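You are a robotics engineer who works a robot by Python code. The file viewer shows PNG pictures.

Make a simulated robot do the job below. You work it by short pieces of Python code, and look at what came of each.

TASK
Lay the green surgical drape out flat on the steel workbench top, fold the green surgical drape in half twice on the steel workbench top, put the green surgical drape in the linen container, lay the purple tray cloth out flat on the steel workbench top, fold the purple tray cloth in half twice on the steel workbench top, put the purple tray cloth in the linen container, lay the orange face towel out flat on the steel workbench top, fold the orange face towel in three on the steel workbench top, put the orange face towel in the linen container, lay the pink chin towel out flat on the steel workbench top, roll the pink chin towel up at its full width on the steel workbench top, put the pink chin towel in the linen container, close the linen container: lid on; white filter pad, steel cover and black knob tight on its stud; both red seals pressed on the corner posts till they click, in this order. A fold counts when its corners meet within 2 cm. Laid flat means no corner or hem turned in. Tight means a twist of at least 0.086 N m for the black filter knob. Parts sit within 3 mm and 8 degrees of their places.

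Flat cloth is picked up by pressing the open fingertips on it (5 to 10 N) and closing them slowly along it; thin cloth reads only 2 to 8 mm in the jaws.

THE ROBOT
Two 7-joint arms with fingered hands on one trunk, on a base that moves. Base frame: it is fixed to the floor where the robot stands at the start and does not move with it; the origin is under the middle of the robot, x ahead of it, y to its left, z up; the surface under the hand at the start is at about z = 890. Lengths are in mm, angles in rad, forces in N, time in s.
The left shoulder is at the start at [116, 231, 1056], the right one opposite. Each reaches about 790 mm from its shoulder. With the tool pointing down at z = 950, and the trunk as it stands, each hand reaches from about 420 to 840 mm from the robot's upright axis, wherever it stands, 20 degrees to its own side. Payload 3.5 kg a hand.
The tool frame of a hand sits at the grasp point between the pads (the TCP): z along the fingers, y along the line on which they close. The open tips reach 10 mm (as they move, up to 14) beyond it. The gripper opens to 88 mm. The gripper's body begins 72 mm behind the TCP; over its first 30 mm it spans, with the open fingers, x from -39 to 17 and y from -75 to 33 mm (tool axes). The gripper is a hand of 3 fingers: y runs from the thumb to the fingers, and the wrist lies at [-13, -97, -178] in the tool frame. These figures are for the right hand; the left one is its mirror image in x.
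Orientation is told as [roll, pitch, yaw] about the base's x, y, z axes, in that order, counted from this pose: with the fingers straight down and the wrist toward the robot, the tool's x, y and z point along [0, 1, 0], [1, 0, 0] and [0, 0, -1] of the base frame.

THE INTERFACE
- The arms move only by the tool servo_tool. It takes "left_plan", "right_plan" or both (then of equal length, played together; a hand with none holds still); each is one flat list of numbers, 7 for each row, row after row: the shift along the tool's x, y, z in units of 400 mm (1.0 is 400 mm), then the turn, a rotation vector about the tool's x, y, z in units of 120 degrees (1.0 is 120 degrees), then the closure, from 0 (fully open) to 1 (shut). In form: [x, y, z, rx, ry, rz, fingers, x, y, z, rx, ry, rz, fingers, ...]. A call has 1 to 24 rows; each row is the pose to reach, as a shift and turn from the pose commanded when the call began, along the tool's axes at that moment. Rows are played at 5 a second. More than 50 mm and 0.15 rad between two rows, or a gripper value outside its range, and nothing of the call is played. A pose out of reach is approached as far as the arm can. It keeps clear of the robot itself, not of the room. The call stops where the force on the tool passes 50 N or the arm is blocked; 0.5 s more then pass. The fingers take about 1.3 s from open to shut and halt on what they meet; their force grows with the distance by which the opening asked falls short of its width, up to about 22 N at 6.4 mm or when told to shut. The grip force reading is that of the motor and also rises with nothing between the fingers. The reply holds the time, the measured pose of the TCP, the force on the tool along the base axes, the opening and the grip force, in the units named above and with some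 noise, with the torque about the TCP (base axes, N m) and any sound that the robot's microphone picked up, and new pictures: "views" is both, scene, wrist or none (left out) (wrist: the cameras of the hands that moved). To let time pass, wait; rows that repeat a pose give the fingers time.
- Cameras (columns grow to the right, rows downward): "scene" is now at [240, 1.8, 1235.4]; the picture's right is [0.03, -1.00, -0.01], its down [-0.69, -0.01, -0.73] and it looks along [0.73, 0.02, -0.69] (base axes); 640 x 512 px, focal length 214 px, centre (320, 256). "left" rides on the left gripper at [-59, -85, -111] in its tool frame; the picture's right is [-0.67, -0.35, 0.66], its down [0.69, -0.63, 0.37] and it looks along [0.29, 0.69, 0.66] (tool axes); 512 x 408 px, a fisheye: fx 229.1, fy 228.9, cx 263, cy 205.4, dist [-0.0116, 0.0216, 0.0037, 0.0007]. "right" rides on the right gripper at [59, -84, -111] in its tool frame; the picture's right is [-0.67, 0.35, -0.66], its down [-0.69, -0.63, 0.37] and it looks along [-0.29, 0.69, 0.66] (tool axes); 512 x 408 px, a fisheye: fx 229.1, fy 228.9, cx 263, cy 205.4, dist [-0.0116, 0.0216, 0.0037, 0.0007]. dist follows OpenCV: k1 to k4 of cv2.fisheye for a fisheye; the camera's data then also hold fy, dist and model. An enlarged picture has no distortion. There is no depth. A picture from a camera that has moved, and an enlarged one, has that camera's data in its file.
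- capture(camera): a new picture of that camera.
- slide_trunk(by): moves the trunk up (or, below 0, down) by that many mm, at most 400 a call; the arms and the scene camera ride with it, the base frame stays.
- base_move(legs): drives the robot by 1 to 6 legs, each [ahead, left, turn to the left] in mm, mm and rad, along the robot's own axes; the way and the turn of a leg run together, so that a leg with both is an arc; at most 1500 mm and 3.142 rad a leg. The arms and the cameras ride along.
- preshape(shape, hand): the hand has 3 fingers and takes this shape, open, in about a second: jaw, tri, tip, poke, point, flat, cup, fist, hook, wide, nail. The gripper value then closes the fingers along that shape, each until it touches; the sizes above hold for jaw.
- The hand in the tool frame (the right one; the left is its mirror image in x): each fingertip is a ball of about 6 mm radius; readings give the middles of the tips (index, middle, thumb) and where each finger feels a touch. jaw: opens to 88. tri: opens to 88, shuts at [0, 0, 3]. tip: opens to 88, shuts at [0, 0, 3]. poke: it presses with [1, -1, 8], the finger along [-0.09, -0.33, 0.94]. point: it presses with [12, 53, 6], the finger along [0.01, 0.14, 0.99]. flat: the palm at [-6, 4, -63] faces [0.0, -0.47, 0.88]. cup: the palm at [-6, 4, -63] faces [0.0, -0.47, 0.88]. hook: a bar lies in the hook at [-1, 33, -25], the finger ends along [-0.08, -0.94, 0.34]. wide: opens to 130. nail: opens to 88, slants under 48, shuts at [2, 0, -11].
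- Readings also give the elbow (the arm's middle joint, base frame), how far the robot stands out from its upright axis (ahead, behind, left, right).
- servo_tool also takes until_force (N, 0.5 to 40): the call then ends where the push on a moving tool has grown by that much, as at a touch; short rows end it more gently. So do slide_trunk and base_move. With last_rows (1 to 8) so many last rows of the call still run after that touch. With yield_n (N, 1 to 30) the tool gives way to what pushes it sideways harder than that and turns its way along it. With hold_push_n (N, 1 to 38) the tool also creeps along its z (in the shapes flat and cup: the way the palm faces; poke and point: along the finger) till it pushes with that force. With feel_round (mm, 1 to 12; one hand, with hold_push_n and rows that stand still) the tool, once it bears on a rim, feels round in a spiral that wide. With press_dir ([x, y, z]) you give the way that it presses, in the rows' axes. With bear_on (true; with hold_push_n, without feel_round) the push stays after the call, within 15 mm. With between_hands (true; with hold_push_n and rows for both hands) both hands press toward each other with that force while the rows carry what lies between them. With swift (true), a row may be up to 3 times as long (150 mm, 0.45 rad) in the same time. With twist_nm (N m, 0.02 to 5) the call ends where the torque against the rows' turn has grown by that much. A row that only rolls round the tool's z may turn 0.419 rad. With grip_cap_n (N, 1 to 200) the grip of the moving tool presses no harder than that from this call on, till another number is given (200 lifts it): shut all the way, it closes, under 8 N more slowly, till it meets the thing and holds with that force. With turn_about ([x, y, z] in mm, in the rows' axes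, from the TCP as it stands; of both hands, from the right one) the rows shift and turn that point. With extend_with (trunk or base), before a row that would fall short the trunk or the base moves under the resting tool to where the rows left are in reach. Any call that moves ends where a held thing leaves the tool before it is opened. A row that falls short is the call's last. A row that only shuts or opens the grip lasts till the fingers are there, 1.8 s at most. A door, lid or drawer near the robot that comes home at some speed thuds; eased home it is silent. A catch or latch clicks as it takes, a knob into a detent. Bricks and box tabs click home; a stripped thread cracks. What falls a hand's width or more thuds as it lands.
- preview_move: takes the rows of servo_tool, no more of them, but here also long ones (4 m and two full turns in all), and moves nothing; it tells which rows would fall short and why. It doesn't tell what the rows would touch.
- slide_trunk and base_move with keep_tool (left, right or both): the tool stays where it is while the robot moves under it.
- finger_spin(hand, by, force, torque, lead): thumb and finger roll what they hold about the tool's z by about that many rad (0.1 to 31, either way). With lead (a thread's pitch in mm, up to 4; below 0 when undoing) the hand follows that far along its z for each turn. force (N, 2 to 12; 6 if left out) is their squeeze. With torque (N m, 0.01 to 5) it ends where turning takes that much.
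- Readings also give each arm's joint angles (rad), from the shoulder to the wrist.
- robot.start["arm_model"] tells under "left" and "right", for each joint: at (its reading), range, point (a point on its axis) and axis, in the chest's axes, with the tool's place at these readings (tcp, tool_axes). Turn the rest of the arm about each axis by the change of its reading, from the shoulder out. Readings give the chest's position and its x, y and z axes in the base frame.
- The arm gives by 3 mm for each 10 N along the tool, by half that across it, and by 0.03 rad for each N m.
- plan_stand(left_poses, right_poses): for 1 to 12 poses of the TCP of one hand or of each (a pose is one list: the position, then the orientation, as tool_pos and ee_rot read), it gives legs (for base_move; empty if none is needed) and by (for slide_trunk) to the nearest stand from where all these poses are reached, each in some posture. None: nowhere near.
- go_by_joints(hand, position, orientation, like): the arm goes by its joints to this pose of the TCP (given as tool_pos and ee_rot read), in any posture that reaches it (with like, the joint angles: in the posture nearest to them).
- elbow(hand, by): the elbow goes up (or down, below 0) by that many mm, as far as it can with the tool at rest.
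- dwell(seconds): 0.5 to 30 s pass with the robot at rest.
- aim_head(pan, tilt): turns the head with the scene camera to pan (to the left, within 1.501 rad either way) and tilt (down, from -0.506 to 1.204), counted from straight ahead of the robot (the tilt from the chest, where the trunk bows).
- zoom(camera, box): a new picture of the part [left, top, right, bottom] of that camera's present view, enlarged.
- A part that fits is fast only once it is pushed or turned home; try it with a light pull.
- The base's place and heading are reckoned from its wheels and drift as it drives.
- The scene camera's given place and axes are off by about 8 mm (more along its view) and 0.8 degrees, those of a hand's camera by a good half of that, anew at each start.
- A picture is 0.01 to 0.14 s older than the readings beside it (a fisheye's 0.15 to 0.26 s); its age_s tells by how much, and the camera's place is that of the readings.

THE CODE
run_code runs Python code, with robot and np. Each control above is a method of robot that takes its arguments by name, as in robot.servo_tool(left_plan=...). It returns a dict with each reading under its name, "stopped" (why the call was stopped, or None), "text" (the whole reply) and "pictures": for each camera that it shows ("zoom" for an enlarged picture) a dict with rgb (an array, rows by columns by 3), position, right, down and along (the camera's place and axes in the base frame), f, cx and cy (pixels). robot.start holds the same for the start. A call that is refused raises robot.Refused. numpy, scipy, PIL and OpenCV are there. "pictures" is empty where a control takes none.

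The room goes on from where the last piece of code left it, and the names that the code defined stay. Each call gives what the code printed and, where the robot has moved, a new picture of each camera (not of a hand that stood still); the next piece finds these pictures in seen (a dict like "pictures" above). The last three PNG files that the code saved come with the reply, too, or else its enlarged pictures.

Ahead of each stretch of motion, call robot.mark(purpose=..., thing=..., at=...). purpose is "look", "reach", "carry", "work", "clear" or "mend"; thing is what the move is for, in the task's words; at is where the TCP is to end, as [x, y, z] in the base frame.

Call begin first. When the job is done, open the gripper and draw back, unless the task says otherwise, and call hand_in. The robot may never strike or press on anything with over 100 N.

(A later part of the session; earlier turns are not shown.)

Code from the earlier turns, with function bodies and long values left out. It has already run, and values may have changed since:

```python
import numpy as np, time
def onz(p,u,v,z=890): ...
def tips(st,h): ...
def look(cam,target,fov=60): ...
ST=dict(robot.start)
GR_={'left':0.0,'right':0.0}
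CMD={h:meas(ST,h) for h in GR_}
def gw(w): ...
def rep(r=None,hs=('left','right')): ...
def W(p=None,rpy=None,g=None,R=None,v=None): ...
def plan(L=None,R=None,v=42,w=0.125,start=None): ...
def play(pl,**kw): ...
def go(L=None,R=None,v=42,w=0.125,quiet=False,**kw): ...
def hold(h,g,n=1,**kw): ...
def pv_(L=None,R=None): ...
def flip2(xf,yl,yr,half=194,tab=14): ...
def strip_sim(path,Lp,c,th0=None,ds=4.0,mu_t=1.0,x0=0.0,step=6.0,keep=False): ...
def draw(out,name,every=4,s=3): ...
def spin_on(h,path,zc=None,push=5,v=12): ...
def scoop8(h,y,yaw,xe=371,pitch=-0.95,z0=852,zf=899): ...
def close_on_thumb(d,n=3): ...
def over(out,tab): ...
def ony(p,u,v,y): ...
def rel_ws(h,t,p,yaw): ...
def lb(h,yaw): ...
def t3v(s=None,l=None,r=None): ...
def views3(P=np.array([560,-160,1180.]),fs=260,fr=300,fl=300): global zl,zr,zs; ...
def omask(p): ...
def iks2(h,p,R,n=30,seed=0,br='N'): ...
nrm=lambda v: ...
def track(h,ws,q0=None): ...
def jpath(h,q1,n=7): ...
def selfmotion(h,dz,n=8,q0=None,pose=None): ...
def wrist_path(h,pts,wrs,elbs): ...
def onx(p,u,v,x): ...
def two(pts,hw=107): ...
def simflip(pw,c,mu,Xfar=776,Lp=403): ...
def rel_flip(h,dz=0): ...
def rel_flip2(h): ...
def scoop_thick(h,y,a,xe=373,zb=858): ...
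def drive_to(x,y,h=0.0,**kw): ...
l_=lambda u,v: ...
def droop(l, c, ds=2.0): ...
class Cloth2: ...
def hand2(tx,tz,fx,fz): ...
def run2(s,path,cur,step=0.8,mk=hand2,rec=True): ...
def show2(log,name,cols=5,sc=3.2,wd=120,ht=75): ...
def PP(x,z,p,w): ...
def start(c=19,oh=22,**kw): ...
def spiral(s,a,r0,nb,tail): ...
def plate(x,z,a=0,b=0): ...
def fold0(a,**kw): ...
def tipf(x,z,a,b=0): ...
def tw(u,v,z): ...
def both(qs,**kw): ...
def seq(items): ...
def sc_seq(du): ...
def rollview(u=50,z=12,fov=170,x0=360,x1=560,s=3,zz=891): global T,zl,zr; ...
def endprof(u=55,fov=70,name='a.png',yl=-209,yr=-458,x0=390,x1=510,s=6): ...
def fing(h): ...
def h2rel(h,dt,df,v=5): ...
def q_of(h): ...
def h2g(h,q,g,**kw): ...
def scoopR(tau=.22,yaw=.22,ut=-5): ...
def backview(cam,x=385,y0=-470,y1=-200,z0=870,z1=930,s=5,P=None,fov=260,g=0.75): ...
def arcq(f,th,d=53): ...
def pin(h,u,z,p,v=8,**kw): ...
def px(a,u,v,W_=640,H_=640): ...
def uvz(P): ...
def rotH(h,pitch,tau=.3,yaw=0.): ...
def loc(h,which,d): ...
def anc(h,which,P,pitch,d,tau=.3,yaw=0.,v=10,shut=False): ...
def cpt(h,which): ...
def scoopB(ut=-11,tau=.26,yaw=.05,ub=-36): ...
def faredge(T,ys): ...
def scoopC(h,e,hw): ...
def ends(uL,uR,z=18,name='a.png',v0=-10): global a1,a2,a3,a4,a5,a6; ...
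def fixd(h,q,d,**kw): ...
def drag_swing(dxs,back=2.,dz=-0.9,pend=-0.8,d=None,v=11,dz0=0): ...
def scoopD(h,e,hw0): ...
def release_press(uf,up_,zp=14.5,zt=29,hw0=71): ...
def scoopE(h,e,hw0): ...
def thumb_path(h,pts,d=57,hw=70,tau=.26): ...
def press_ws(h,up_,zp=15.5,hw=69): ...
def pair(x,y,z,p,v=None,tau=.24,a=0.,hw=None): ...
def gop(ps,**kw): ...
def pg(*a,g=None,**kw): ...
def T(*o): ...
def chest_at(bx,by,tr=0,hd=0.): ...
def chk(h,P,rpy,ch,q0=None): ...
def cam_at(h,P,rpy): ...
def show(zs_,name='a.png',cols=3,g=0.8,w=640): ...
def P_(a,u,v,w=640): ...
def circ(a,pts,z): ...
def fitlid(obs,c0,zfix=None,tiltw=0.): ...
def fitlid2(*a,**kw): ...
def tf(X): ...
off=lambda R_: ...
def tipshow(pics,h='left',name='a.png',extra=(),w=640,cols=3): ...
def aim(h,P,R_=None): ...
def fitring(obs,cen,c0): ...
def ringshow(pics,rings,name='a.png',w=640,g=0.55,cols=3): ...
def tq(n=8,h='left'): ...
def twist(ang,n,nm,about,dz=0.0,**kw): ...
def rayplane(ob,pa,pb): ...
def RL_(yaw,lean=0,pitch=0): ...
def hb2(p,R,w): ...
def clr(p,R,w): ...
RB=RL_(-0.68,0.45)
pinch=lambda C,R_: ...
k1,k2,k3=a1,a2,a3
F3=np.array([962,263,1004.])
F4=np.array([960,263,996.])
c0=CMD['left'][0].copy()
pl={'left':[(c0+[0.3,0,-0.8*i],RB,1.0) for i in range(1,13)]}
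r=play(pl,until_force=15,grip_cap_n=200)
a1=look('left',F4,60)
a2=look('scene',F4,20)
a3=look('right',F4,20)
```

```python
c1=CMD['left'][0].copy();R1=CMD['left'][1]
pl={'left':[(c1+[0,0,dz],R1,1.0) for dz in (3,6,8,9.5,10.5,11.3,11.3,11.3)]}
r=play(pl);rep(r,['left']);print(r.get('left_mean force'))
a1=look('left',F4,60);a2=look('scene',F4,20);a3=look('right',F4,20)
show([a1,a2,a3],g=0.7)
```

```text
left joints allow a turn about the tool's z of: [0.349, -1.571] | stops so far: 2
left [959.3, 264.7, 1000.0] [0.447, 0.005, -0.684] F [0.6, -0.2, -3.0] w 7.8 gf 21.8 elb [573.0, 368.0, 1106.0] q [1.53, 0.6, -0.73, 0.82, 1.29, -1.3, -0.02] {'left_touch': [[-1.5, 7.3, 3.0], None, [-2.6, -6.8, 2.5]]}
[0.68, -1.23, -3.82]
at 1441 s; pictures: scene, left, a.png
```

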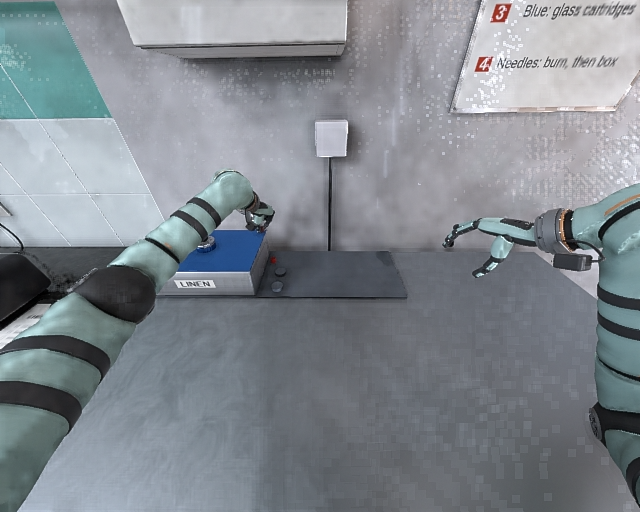

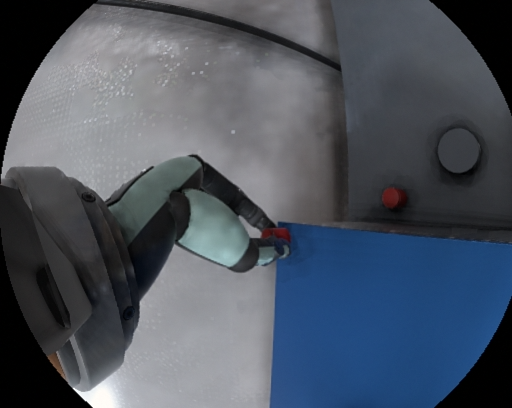

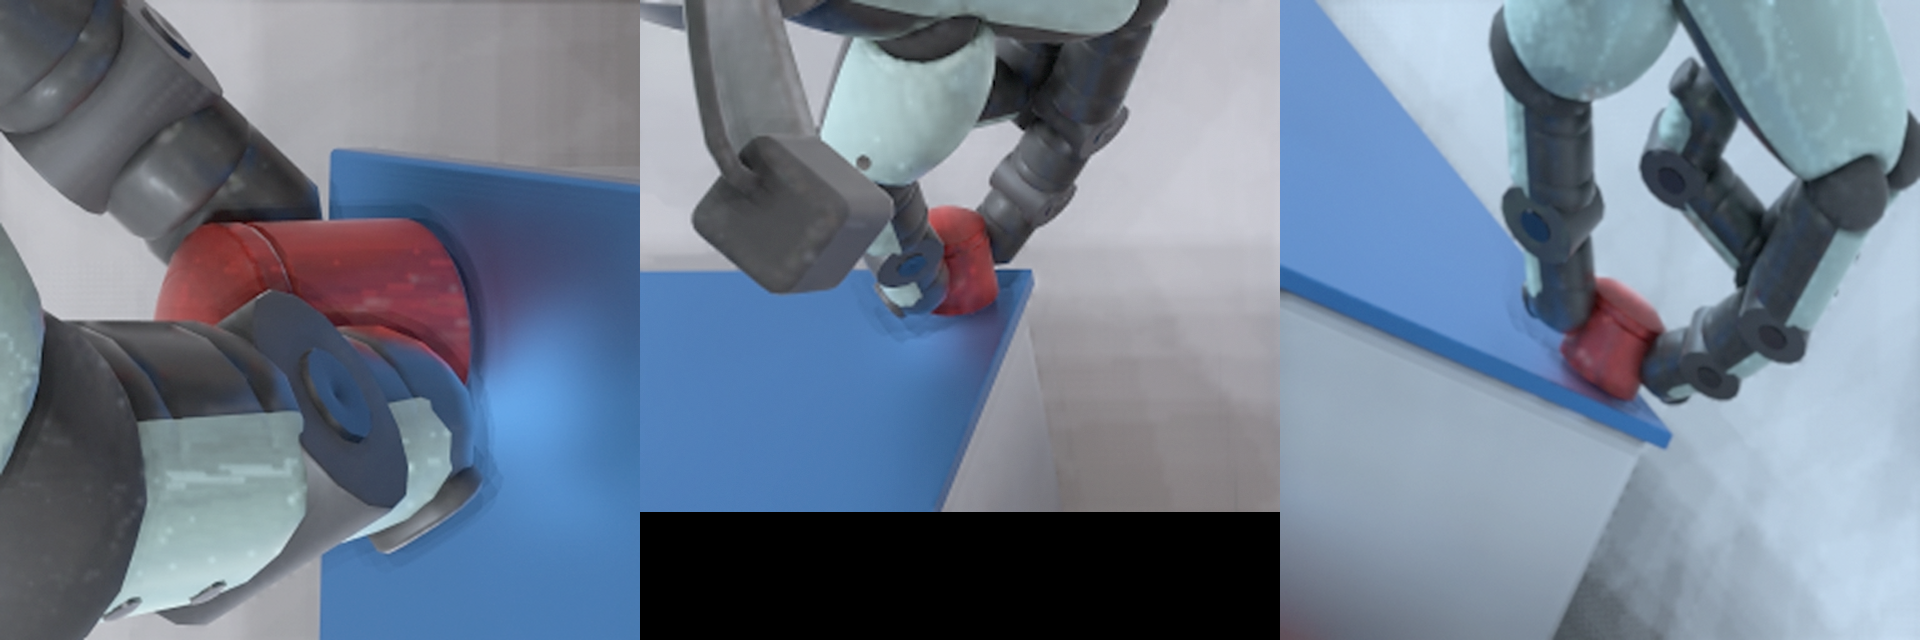

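```python
def clr(p,R,w):
    b=hb2(np.array(p,float),R,w);P=b[:,:3];d=lambda lo,hi:float((np.linalg.norm(np.maximum(np.maximum(np.array(lo)-P,P-np.array(hi)),0),axis=1)-b[:,3]).min().round(1))
    return dict(box=d([770,251,890],[974,554,987]),wall=d([1010,-500,800],[1100,900,1500]),post=d([952,256,987],[968,272,1003]),knob=d([846,376,987],[901,432,1028]))
RA=RL_(-0.05,0.3);SA=np.array([918.7,232.3,914.8]);tA=pinch([SA[0],SA[1],909.6],RA)
p0=CMD['left'][0].copy()
robot.mark(purpose='clear',thing='red seal',at=(p0+[0,0,24]).round().tolist())
r=hold('left',gw(30),2)
ws=[W(p0+[-1,-1,22],v=18),W([935,228,1026],R=RL_(-0.35,0.38)),W(tA+[0,-8,75],R=RA,g=gw(29)),W(tA+[0,-1,24],R=RA,v=20)]
pl=plan(L=ws+[W(tA)],v=8)['left'];cl=[(min(clr(p,R_,88*(1-g)).values()),p.round().tolist()) for p,R_,g in pl[4:]];print(min(cl),clr(tA,RA,29),pv_(L=ws+[W(tA)]),track('left',ws+[W(tA)])[-1])
if min(cl)[0]>4:
    robot.mark(purpose='reach',thing='red seal',at=tA.round().tolist())
    r=go(L=ws,v=30)
a1=look('left',SA+[0,0,4],80);a2=look('scene',SA+[0,0,8],36);a3=look('right',SA+[0,0,8],40);b1=look('left',F4,60);b2=look('scene',F4,20);b3=look('right',F4,20)
tipshow([a1,a2,a3,b1,b2,b3]);print(tips(ST,'left'),ST['left_fingertips'])
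```

```text
left joints allow a turn about the tool's z of: [0.349, -1.571] | stops so far: 2
left [957.8, 264.7, 1001.9] [0.449, 0.006, -0.678] F [0.1, 0.3, 0.4] w 31.6 gf 0.0 elb [572.0, 369.0, 1106.0] q [1.53, 0.6, -0.73, 0.82, 1.29, -1.3, -0.02] 
(10.1, [919.0, 231.0, 912.0]) {'box': 10.1, 'wall': 47.3, 'post': 27.6, 'knob': 126.6} (True, 11, 'every row is in reach') ([1.48, 0.51, -0.98, 0.9, 1.11, -1.48, 0.99], np.float64(0.0), [574.0, 344.0, 1076.0])
left joints allow a turn about the tool's z of: [0.873, -0.873] | stops so far: 2
left [920.1, 229.8, 935.3] [0.301, 0.001, -0.047] F [0.0, -0.6, 0.0] w 30.6 gf 0.1 elb [575.0, 345.0, 1077.0] q [1.46, 0.5, -0.82, 0.96, 1.06, -1.61, 0.99] 
[[940.3 229.7 933.1]
 [917.1 226.5 975.5]
 [898.2 231.7 932.8]] [[0.2, 20.2, 2.3], [8.6, -2.9, -39.4], [0.1, -22.0, 2.7]]
at 1446 s; pictures: scene, left, a.png
```

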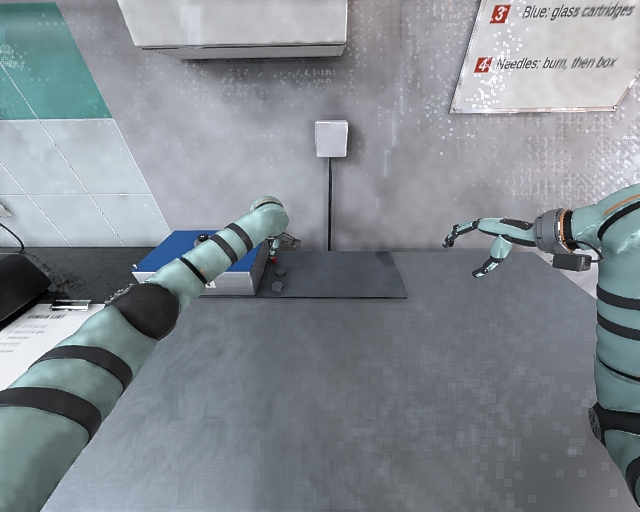

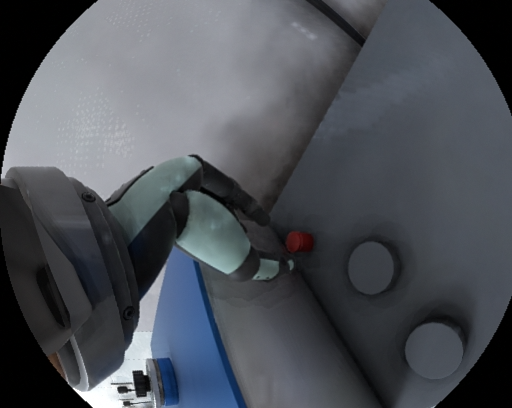

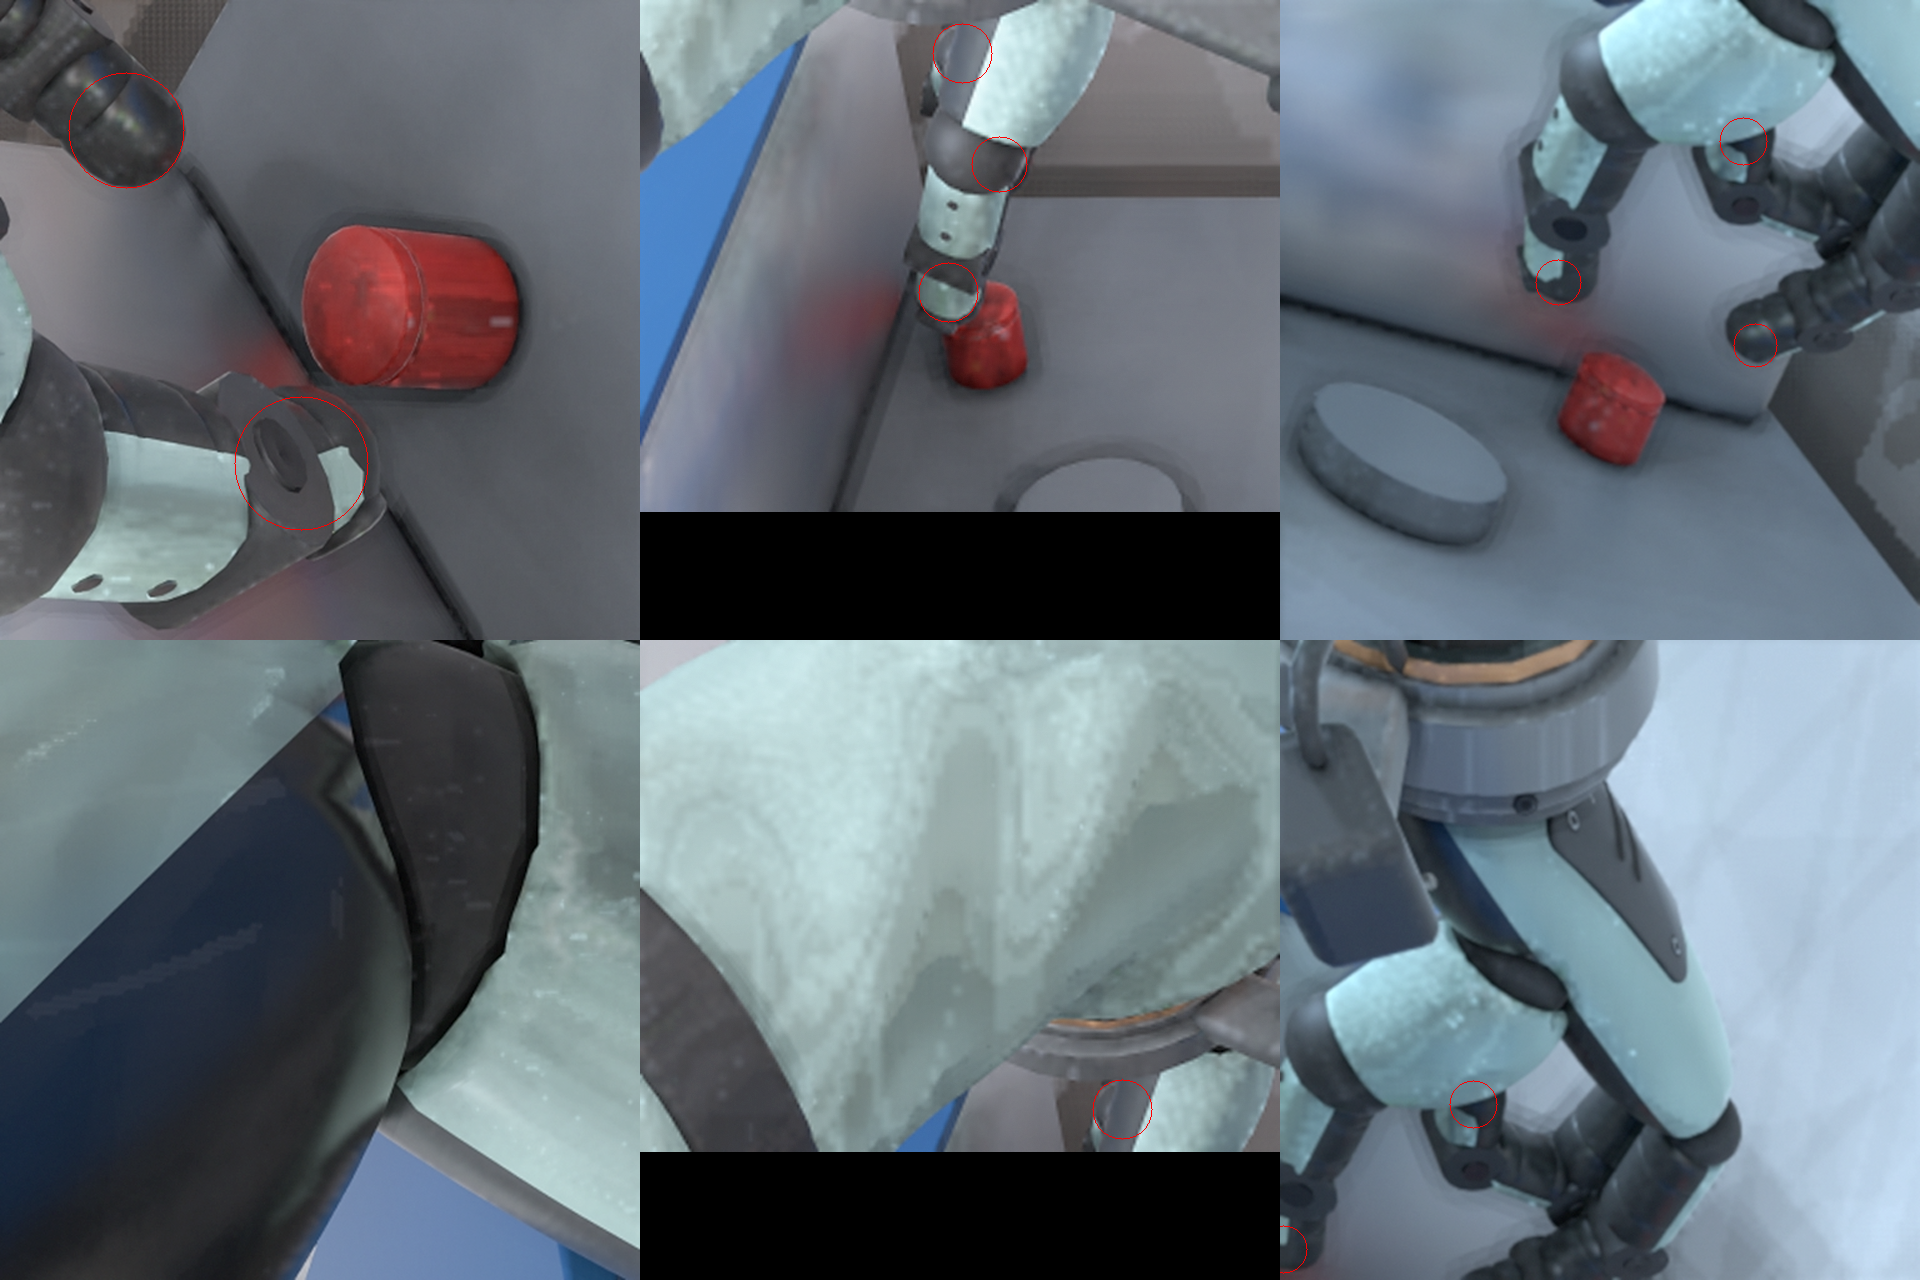

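```python
kn=look('left',[873,403,1012],56)
X,e_=T(P_(a1,355,304),P_(a2,339,302),P_(a3,343,376));print(X,e_,T(P_(a1,355,304),P_(a3,343,376)),onz(*P_(a1,355,304),914.8))
SA=np.array([(X[0]+918.7)/2,(X[1]+232.3)/2,914.8]);tA=pinch([SA[0],SA[1],909.8],RA);print(tA)
r=go(L=[W(aim('left',tA),R=RA,g=gw(28))],v=7,until_force=3)
a1=look('left',SA+[0,0,-4],70);a2=look('scene',SA+[0,0,0],30);a3=look('right',SA+[0,0,0],32)
tipshow([a1,a2,a3,kn]);print(tips(ST,'left'),ST['left_fingertips'])
```

```text
[917.4 231.3 916.2] [1.0, 0.8, 1.0] (array([914.7, 227.8, 919.1]), [0.2, 0.2]) [918.  231.  914.8]
[918.  231.  912.5]
left joints allow a turn about the tool's z of: [0.873, -0.873] | stops so far: 2
left [917.2, 231.6, 913.9] [0.301, 0.001, -0.047] F [0.3, -0.3, -0.2] w 29.5 gf 0.1 elb [572.0, 349.0, 1066.0] q [1.44, 0.51, -0.87, 0.97, 1.05, -1.56, 1.01] 
[[937.4 231.5 911.7]
 [913.9 228.  953.5]
 [896.6 233.5 912.4]] [[0.2, 20.2, 2.3], [8.1, -3.2, -38.9], [0.4, -20.7, 1.7]]
at 1447 s; pictures: scene, left, a.png
```

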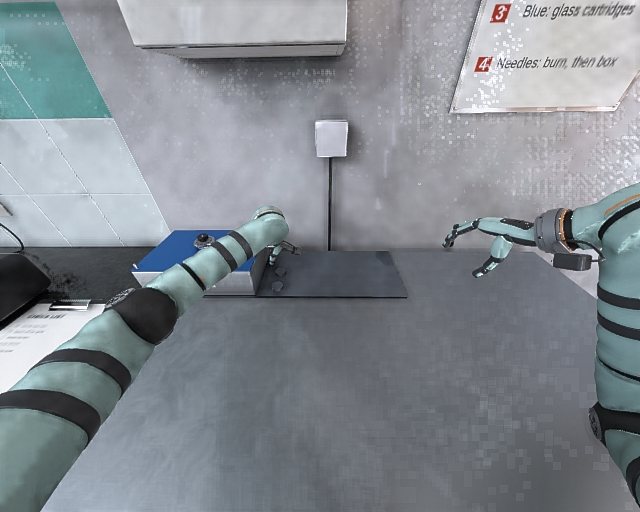

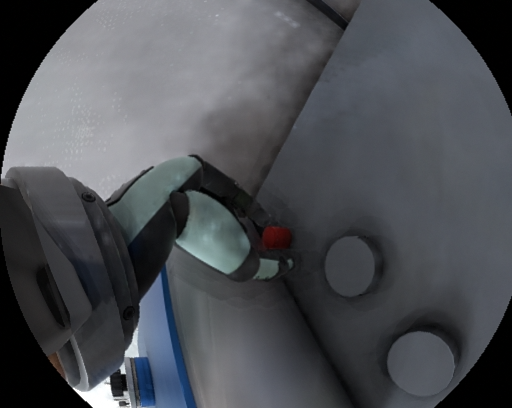

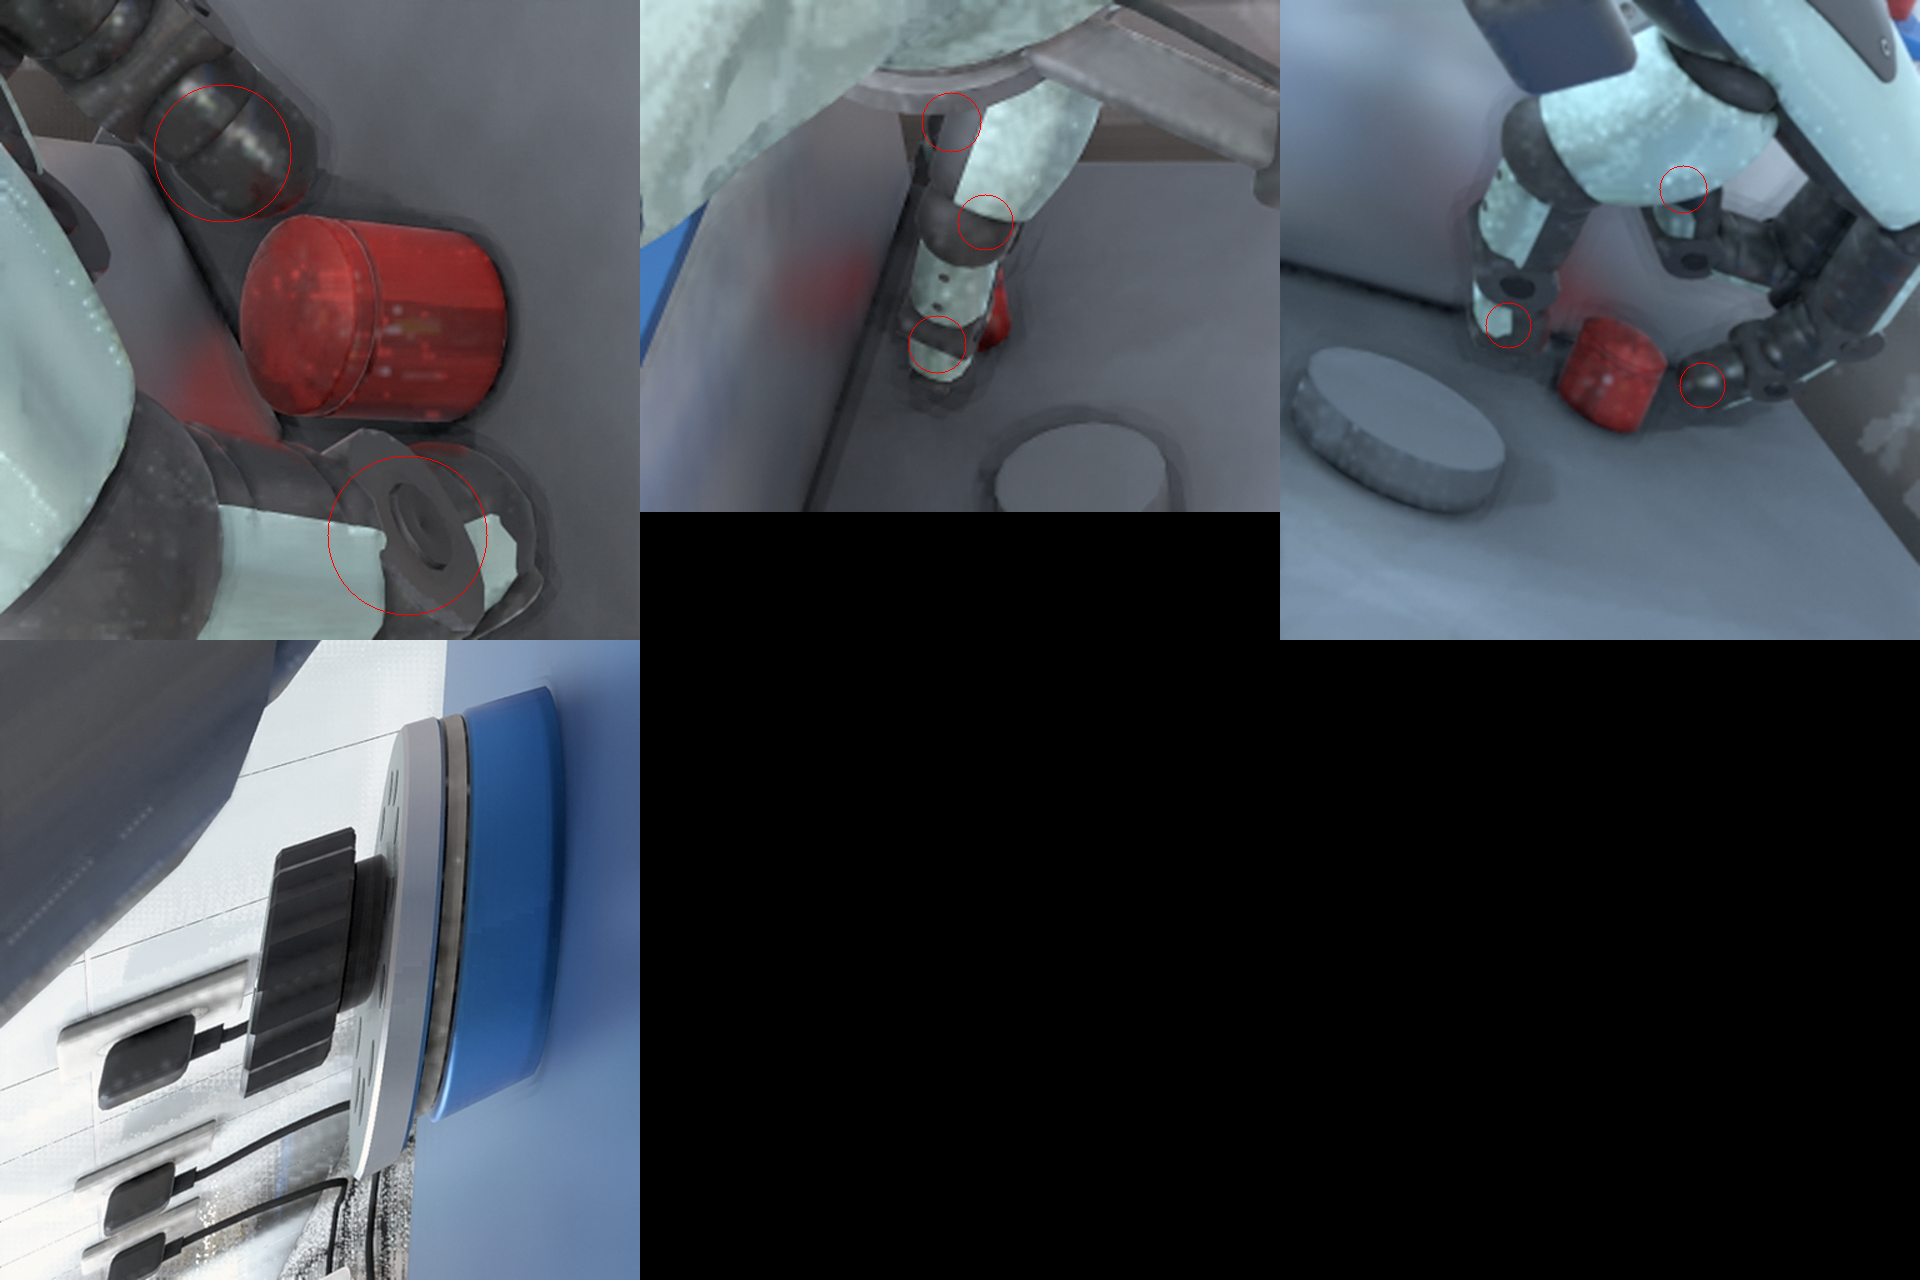

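```python
kn=look('left',[873,403,1012],40)
c0=CMD['left'][0]+[0.7,-0.5,-2.0]
r=play({'left':[(c0,RA,gw(24)),(c0,RA,gw(24)),(c0,RA,1.0)]},grip_cap_n=7.5);rep(r,['left'])
a1=look('left',SA+[0,0,-4],70);a3=look('right',SA+[0,0,0],32)
tipshow([a1,a3,kn]);print(tips(ST,'left'),ST['left_fingertips'])
```

```text
left joints allow a turn about the tool's z of: [0.873, -0.873] | stops so far: 2
left [918.1, 230.9, 911.7] [0.301, 0.001, -0.047] F [0.2, 0.6, 1.2] w 11.2 gf 5.1 elb [570.0, 348.0, 1062.0] q [1.44, 0.5, -0.87, 0.96, 1.05, -1.55, 1.01] {'left_touch': [[0.7, 6.3, 3.6], None, [1.3, -6.8, 2.0]]}
[[928.9 230.5 908.6]
 [915.6 224.6 956.3]
 [906.3 231.5 910.1]] [[-0.8, 10.8, 3.0], [7.1, -2.2, -44.5], [-0.4, -11.8, 1.6]]
at 1449 s; pictures: scene, left, a.png
```

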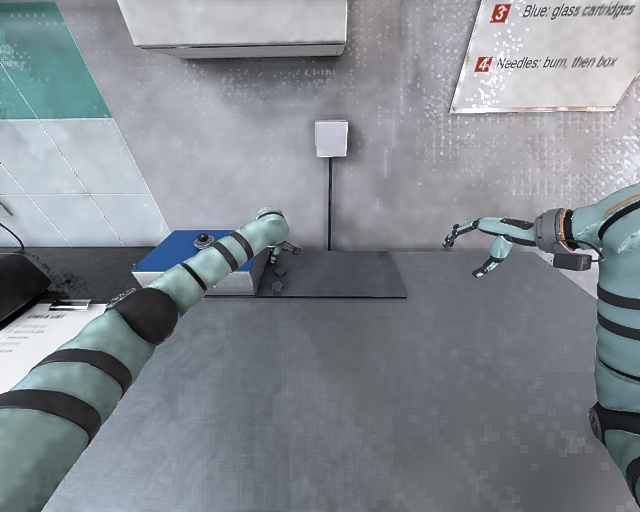

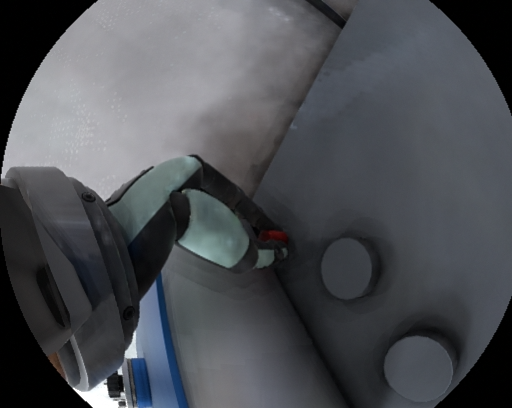

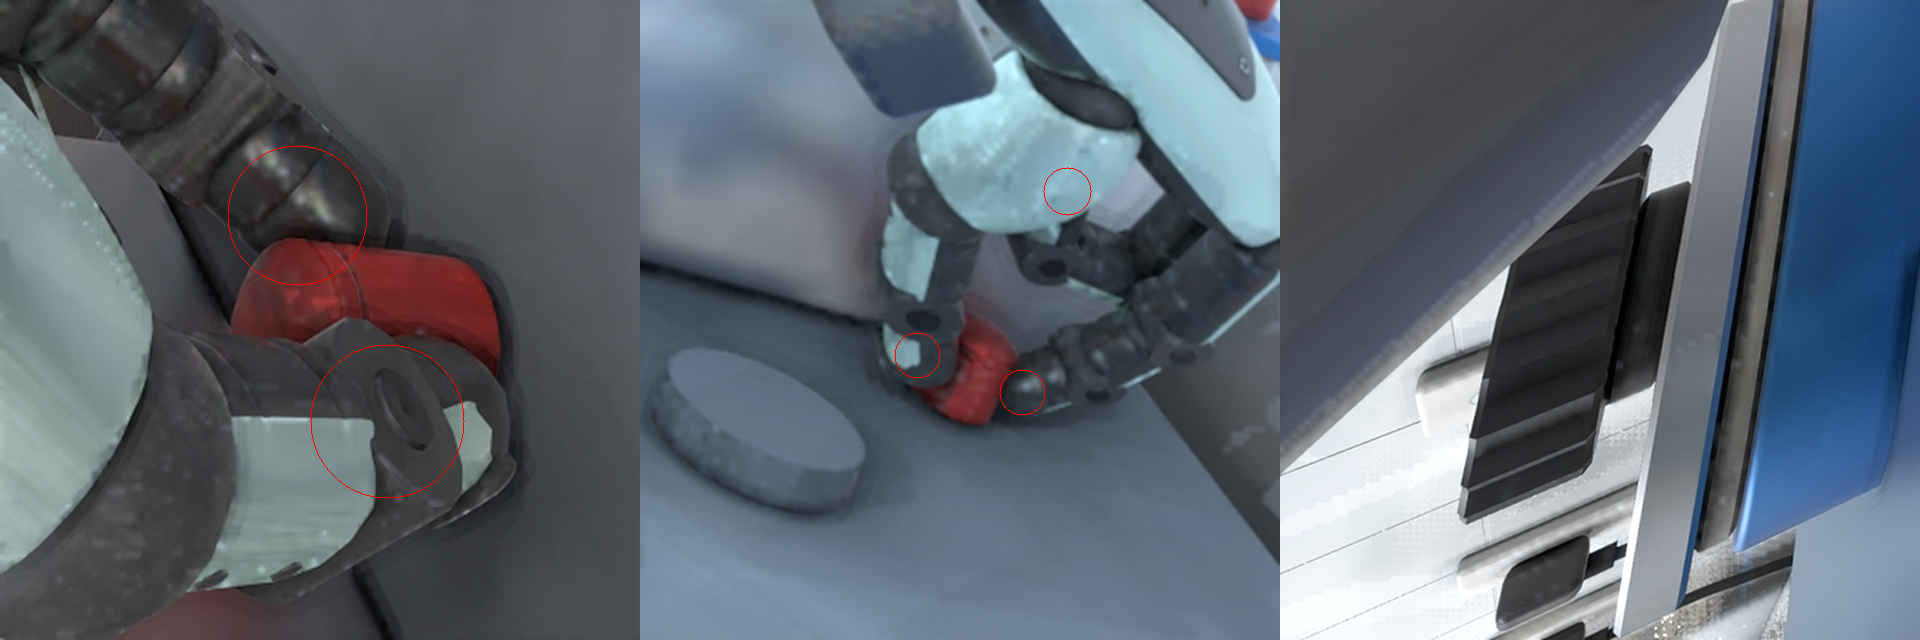

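```python
RN=RL_(-0.42,0.3);SEALc=np.array([0.6,-0.3,2.8]);NLq=np.array([782.0,542.0]);tN=np.array([*NLq,1018.5])-RN@SEALc
robot.mark(purpose='carry',thing='red seal',at=[781,541,1000])
p0=CMD['left'][0].copy()
ws=[W(p0+[0,-1,14],v=12),W(p0+[-8,-5,98],v=28),W([850,275,1048],R=RL_(-0.15,0.3),v=34),W([792,420,1050],R=RL_(-0.3,0.3),v=36),W(tN+[0,-18,14],R=RN,v=28),W(tN,v=12)]
pl=plan(L=ws,v=8)['left'];cl=[(min(clr(p,R_,10).values()),p.round().tolist()) for p,R_,g in pl];print(min(cl),pv_(L=ws),track('left',ws)[-1])
r=go(L=ws,v=36,grip_cap_n=12)
N3=np.array([782,542,1004.])
a1=look('left',N3,60);a2=look('scene',N3,24);a3=look('right',N3,20)
show([a1,a2,a3],g=0.7);print(tips(ST,'left'),ST['left_fingertips'])
```

```text
(11.0, [917.0, 231.0, 915.0]) (True, 18, 'every row is in reach') ([1.07, 1.52, -0.67, 1.48, 1.82, -1.24, 0.08], np.float64(0.0), [396.0, 581.0, 1145.0])
left joints allow a turn about the tool's z of: [0.873, -0.873] | stops so far: 2 | stopped in row 5 (left hand): the held thing left the tool; the commanded pose is now the measured one
left [917.2, 230.4, 952.7] [0.301, 0.001, -0.047] F [0.8, 0.8, -0.5] w 0.0 gf 4.8 elb [577.0, 347.0, 1080.0] q [1.48, 0.52, -0.83, 0.98, 1.1, -1.65, 1.01] 
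[[921.8 230.8 948.7]
 [913.6 225.3 993. ]
 [911.9 232.  950.1]] [[-0.6, 4.6, 4.0], [6.9, -3.4, -40.0], [0.5, -5.4, 2.9]]
at 1450 s; pictures: scene, left, a.png
```

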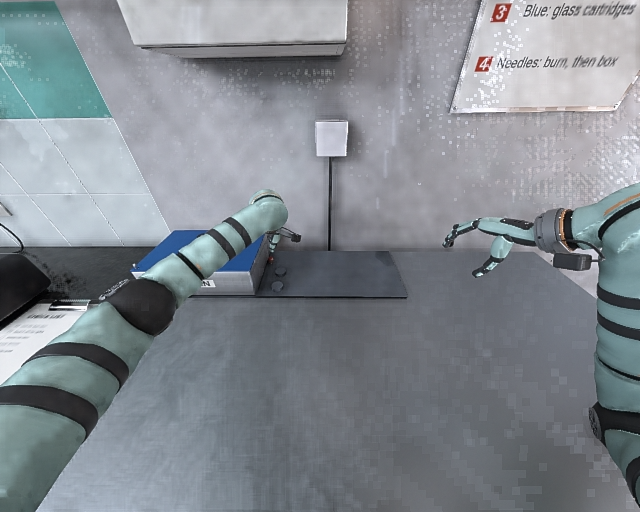

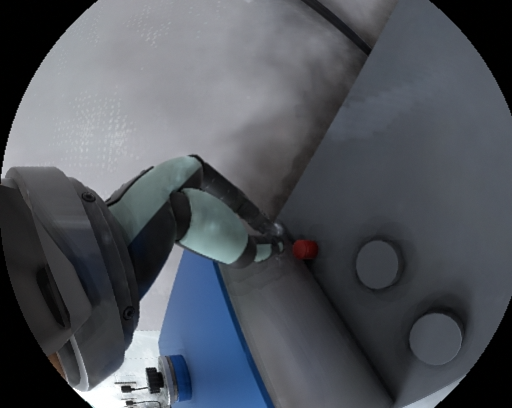

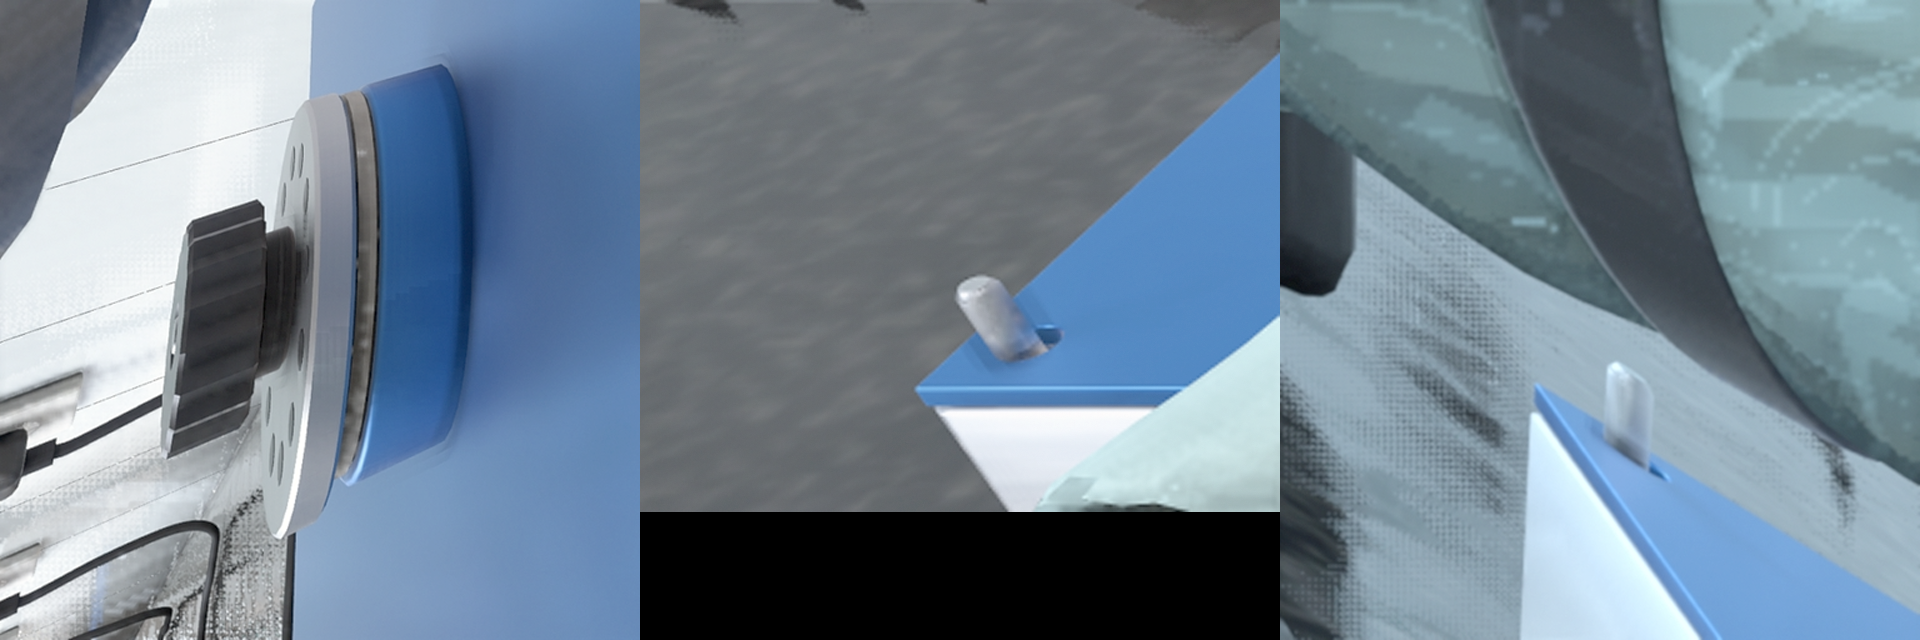

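```python
Q=np.array([918,242,907.])
a1=look('left',Q,60);a2=look('scene',Q,30);a3=look('right',Q,30)
show([a1,a2,a3],g=0.6)
```

```text
at 1450 s; pictures: a.png
```

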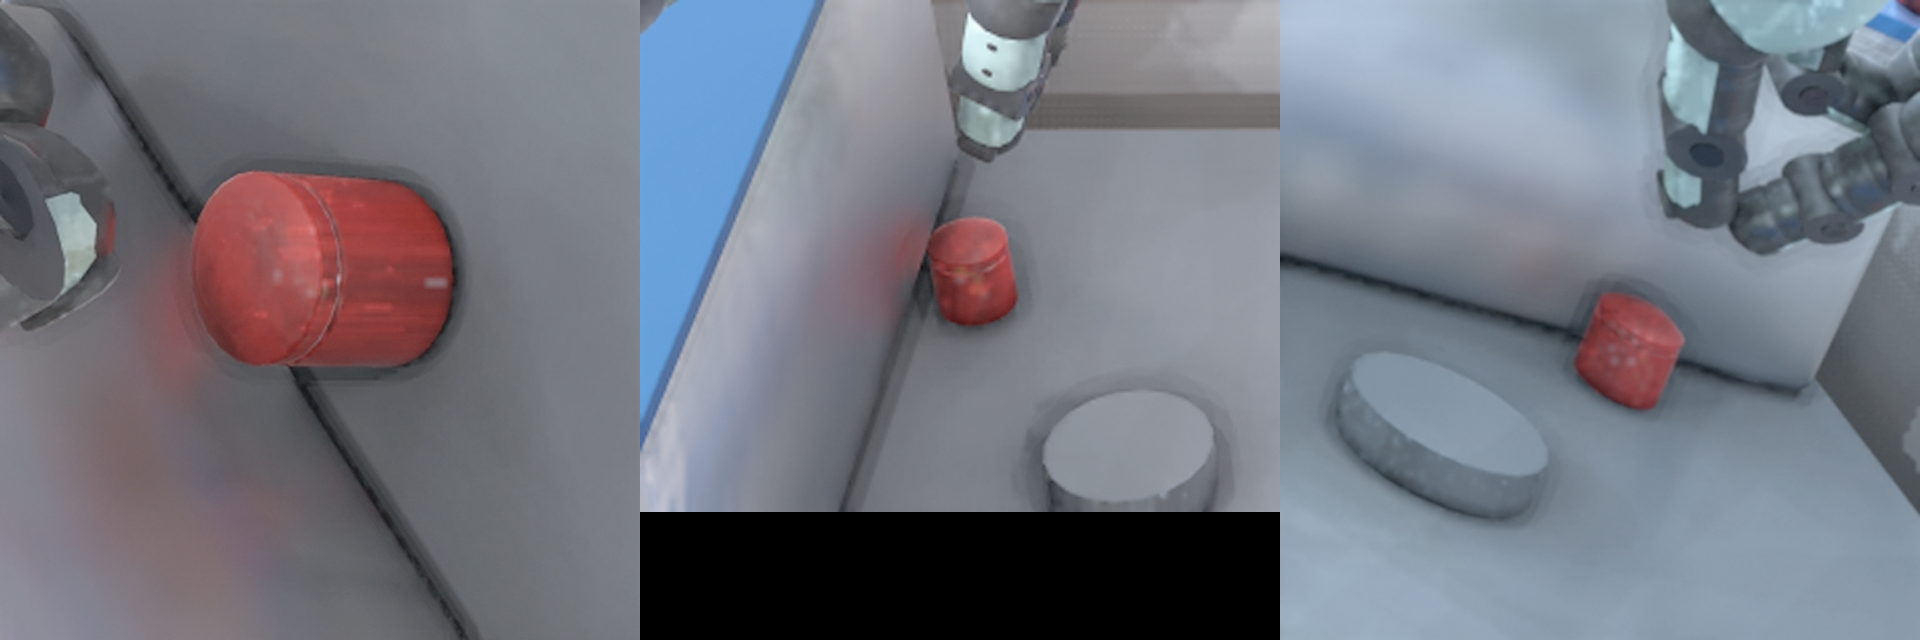

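```python
o=[P_(a1,257,268),P_(a2,327,240),P_(a3,360,319)]
print(T(*o),T(o[0],o[1]),T(o[1],o[2]),[onz(*x_,914.8) for x_ in o])
print('bottom',onz(*P_(a2,337,301),899),onz(*P_(a3,337,381),899))
print('wall foot',onz(*P_(a2,255,365),899),onz(*P_(a2,305,200),899),onz(*P_(a1,300,380),899),onz(*P_(a1,150,165),899),onz(*P_(a3,270,328),899))
# where do the shut tips show, against their readings?
b2=look('scene',[917,231,950],24);b1=look('left',[917,231,950],60);b3=look('right',[917,231,950],24)
tipshow([b1,b2,b3])
```

```text
(array([918.4, 240.6, 914.2]), [1.6, 0.8, 1.0]) (array([922.6, 242.6, 910. ]), [0.1, 0.1]) (array([917.4, 240.9, 914.6]), [0.4, 0.4]) [array([918.9, 238.9, 914.8]), array([916.5, 240.7, 914.8]), array([917.8, 241.1, 914.8])]
bottom [916.7 241.1 899. ] [919.6 242.6 899. ]
wall foot [896.4 253.5 899. ] [950.8 254.7 899. ] [919.8 253.5 899. ] [948.6 254.6 899. ] [912.3 256.4 899. ]
at 1450 s; pictures: a.png
```

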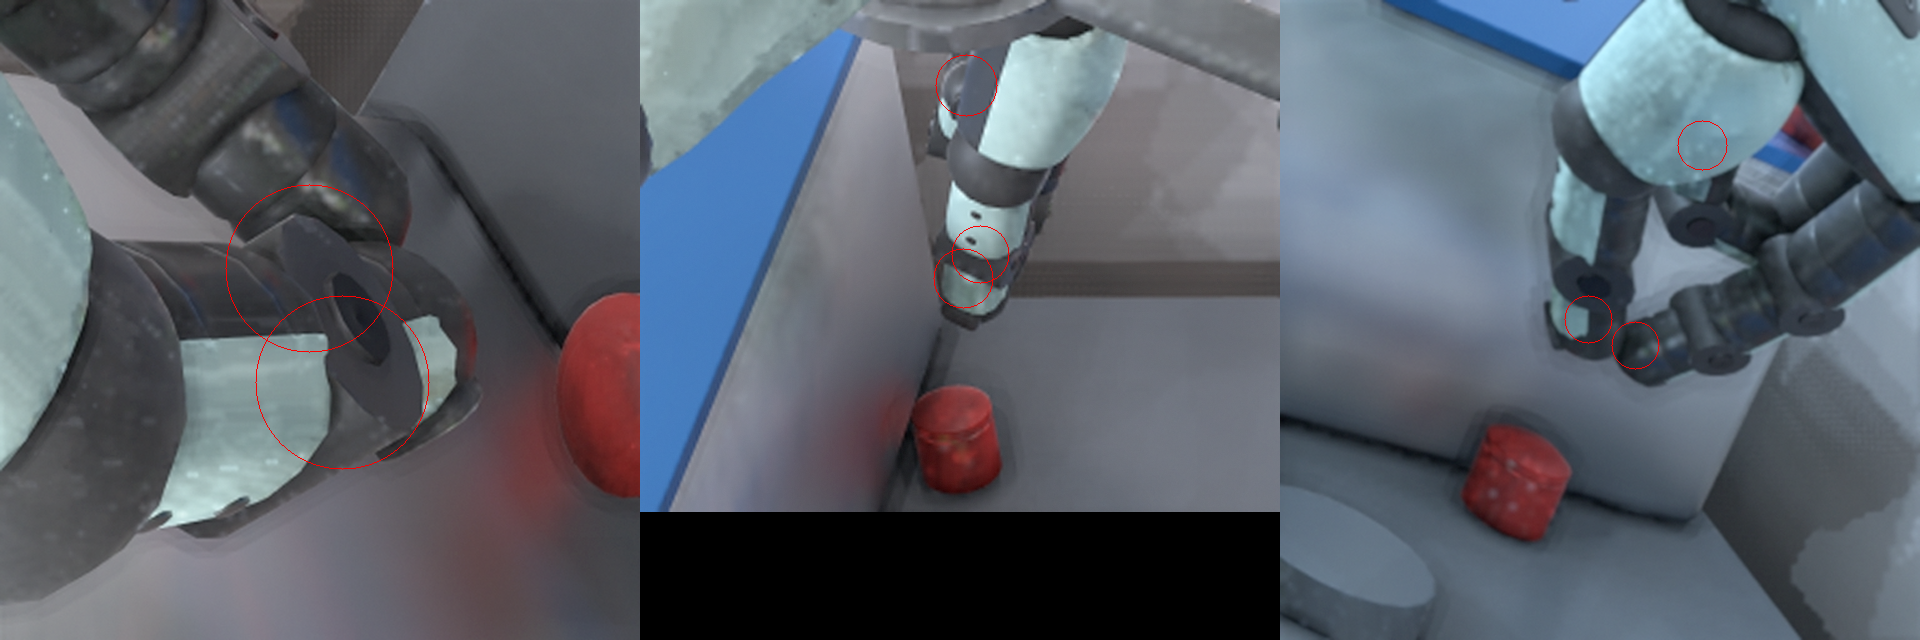

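```python
RA=RL_(0.0,0.45);SA=np.array([918.0,240.8,914.8]);tA=pinch([SA[0],SA[1]+0.8,908.8],RA)
def clr2(p,R,w):
    b=hb2(np.array(p,float),R,w);P=b[:,:3];d=lambda lo,hi:float((np.linalg.norm(np.maximum(np.maximum(np.array(lo)-P,P-np.array(hi)),0),axis=1)-b[:,3]).min().round(1))
    return d([772,253.5,890],[972,554,987]),d([770,251,984],[974,554,987])
ws=[W(tA+[0,-5,28],R=RA,g=gw(29)),W(tA+[0,-0.5,16],R=RA,g=gw(28),v=8)]
pl=plan(L=ws+[W(tA)],v=6)['left'];print(min(min(clr2(p,R_,88*(1-g))) for p,R_,g in pl),clr2(tA,RA,28),pv_(L=ws+[W(tA)]),track('left',ws+[W(tA)])[-1])
robot.mark(purpose='mend',thing='red seal',at=tA.round().tolist())
GR_['left']=1.0
r=go(L=ws+[W(tA,v=7)],v=10,until_force=3,grip_cap_n=200)
a1=look('left',SA+[0,0,-4],70);a2=look('scene',SA+[0,0,0],24);a3=look('right',SA+[0,0,0],32)
tipshow([a1,a2,a3,k1,k2,k3]);print(tips(ST,'left'),ST['left_fingertips'])
```

```text
4.3 (4.3, 20.3) (True, 6, 'every row is in reach') ([1.51, 0.46, -1.04, 0.85, 1.05, -1.58, 1.05], np.float64(0.0), [578.0, 327.0, 1077.0])
left joints allow a turn about the tool's z of: [0.873, -0.698] | stops so far: 2
left [917.1, 239.4, 910.4] [0.452, -0.001, -0.002] F [-0.5, -0.1, -0.2] w 24.6 gf 0.0 elb [573.0, 333.0, 1065.0] q [1.46, 0.45, -0.92, 0.9, 0.97, -1.64, 1.04] 
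[[937.6 241.1 907.1]
 [913.6 228.1 949.4]
 [897.4 240.5 907.5]] [[0.1, 20.5, 3.7], [6.9, -3.4, -40.0], [-0.3, -19.7, 3.1]]
at 1453 s; pictures: scene, left, a.png
```

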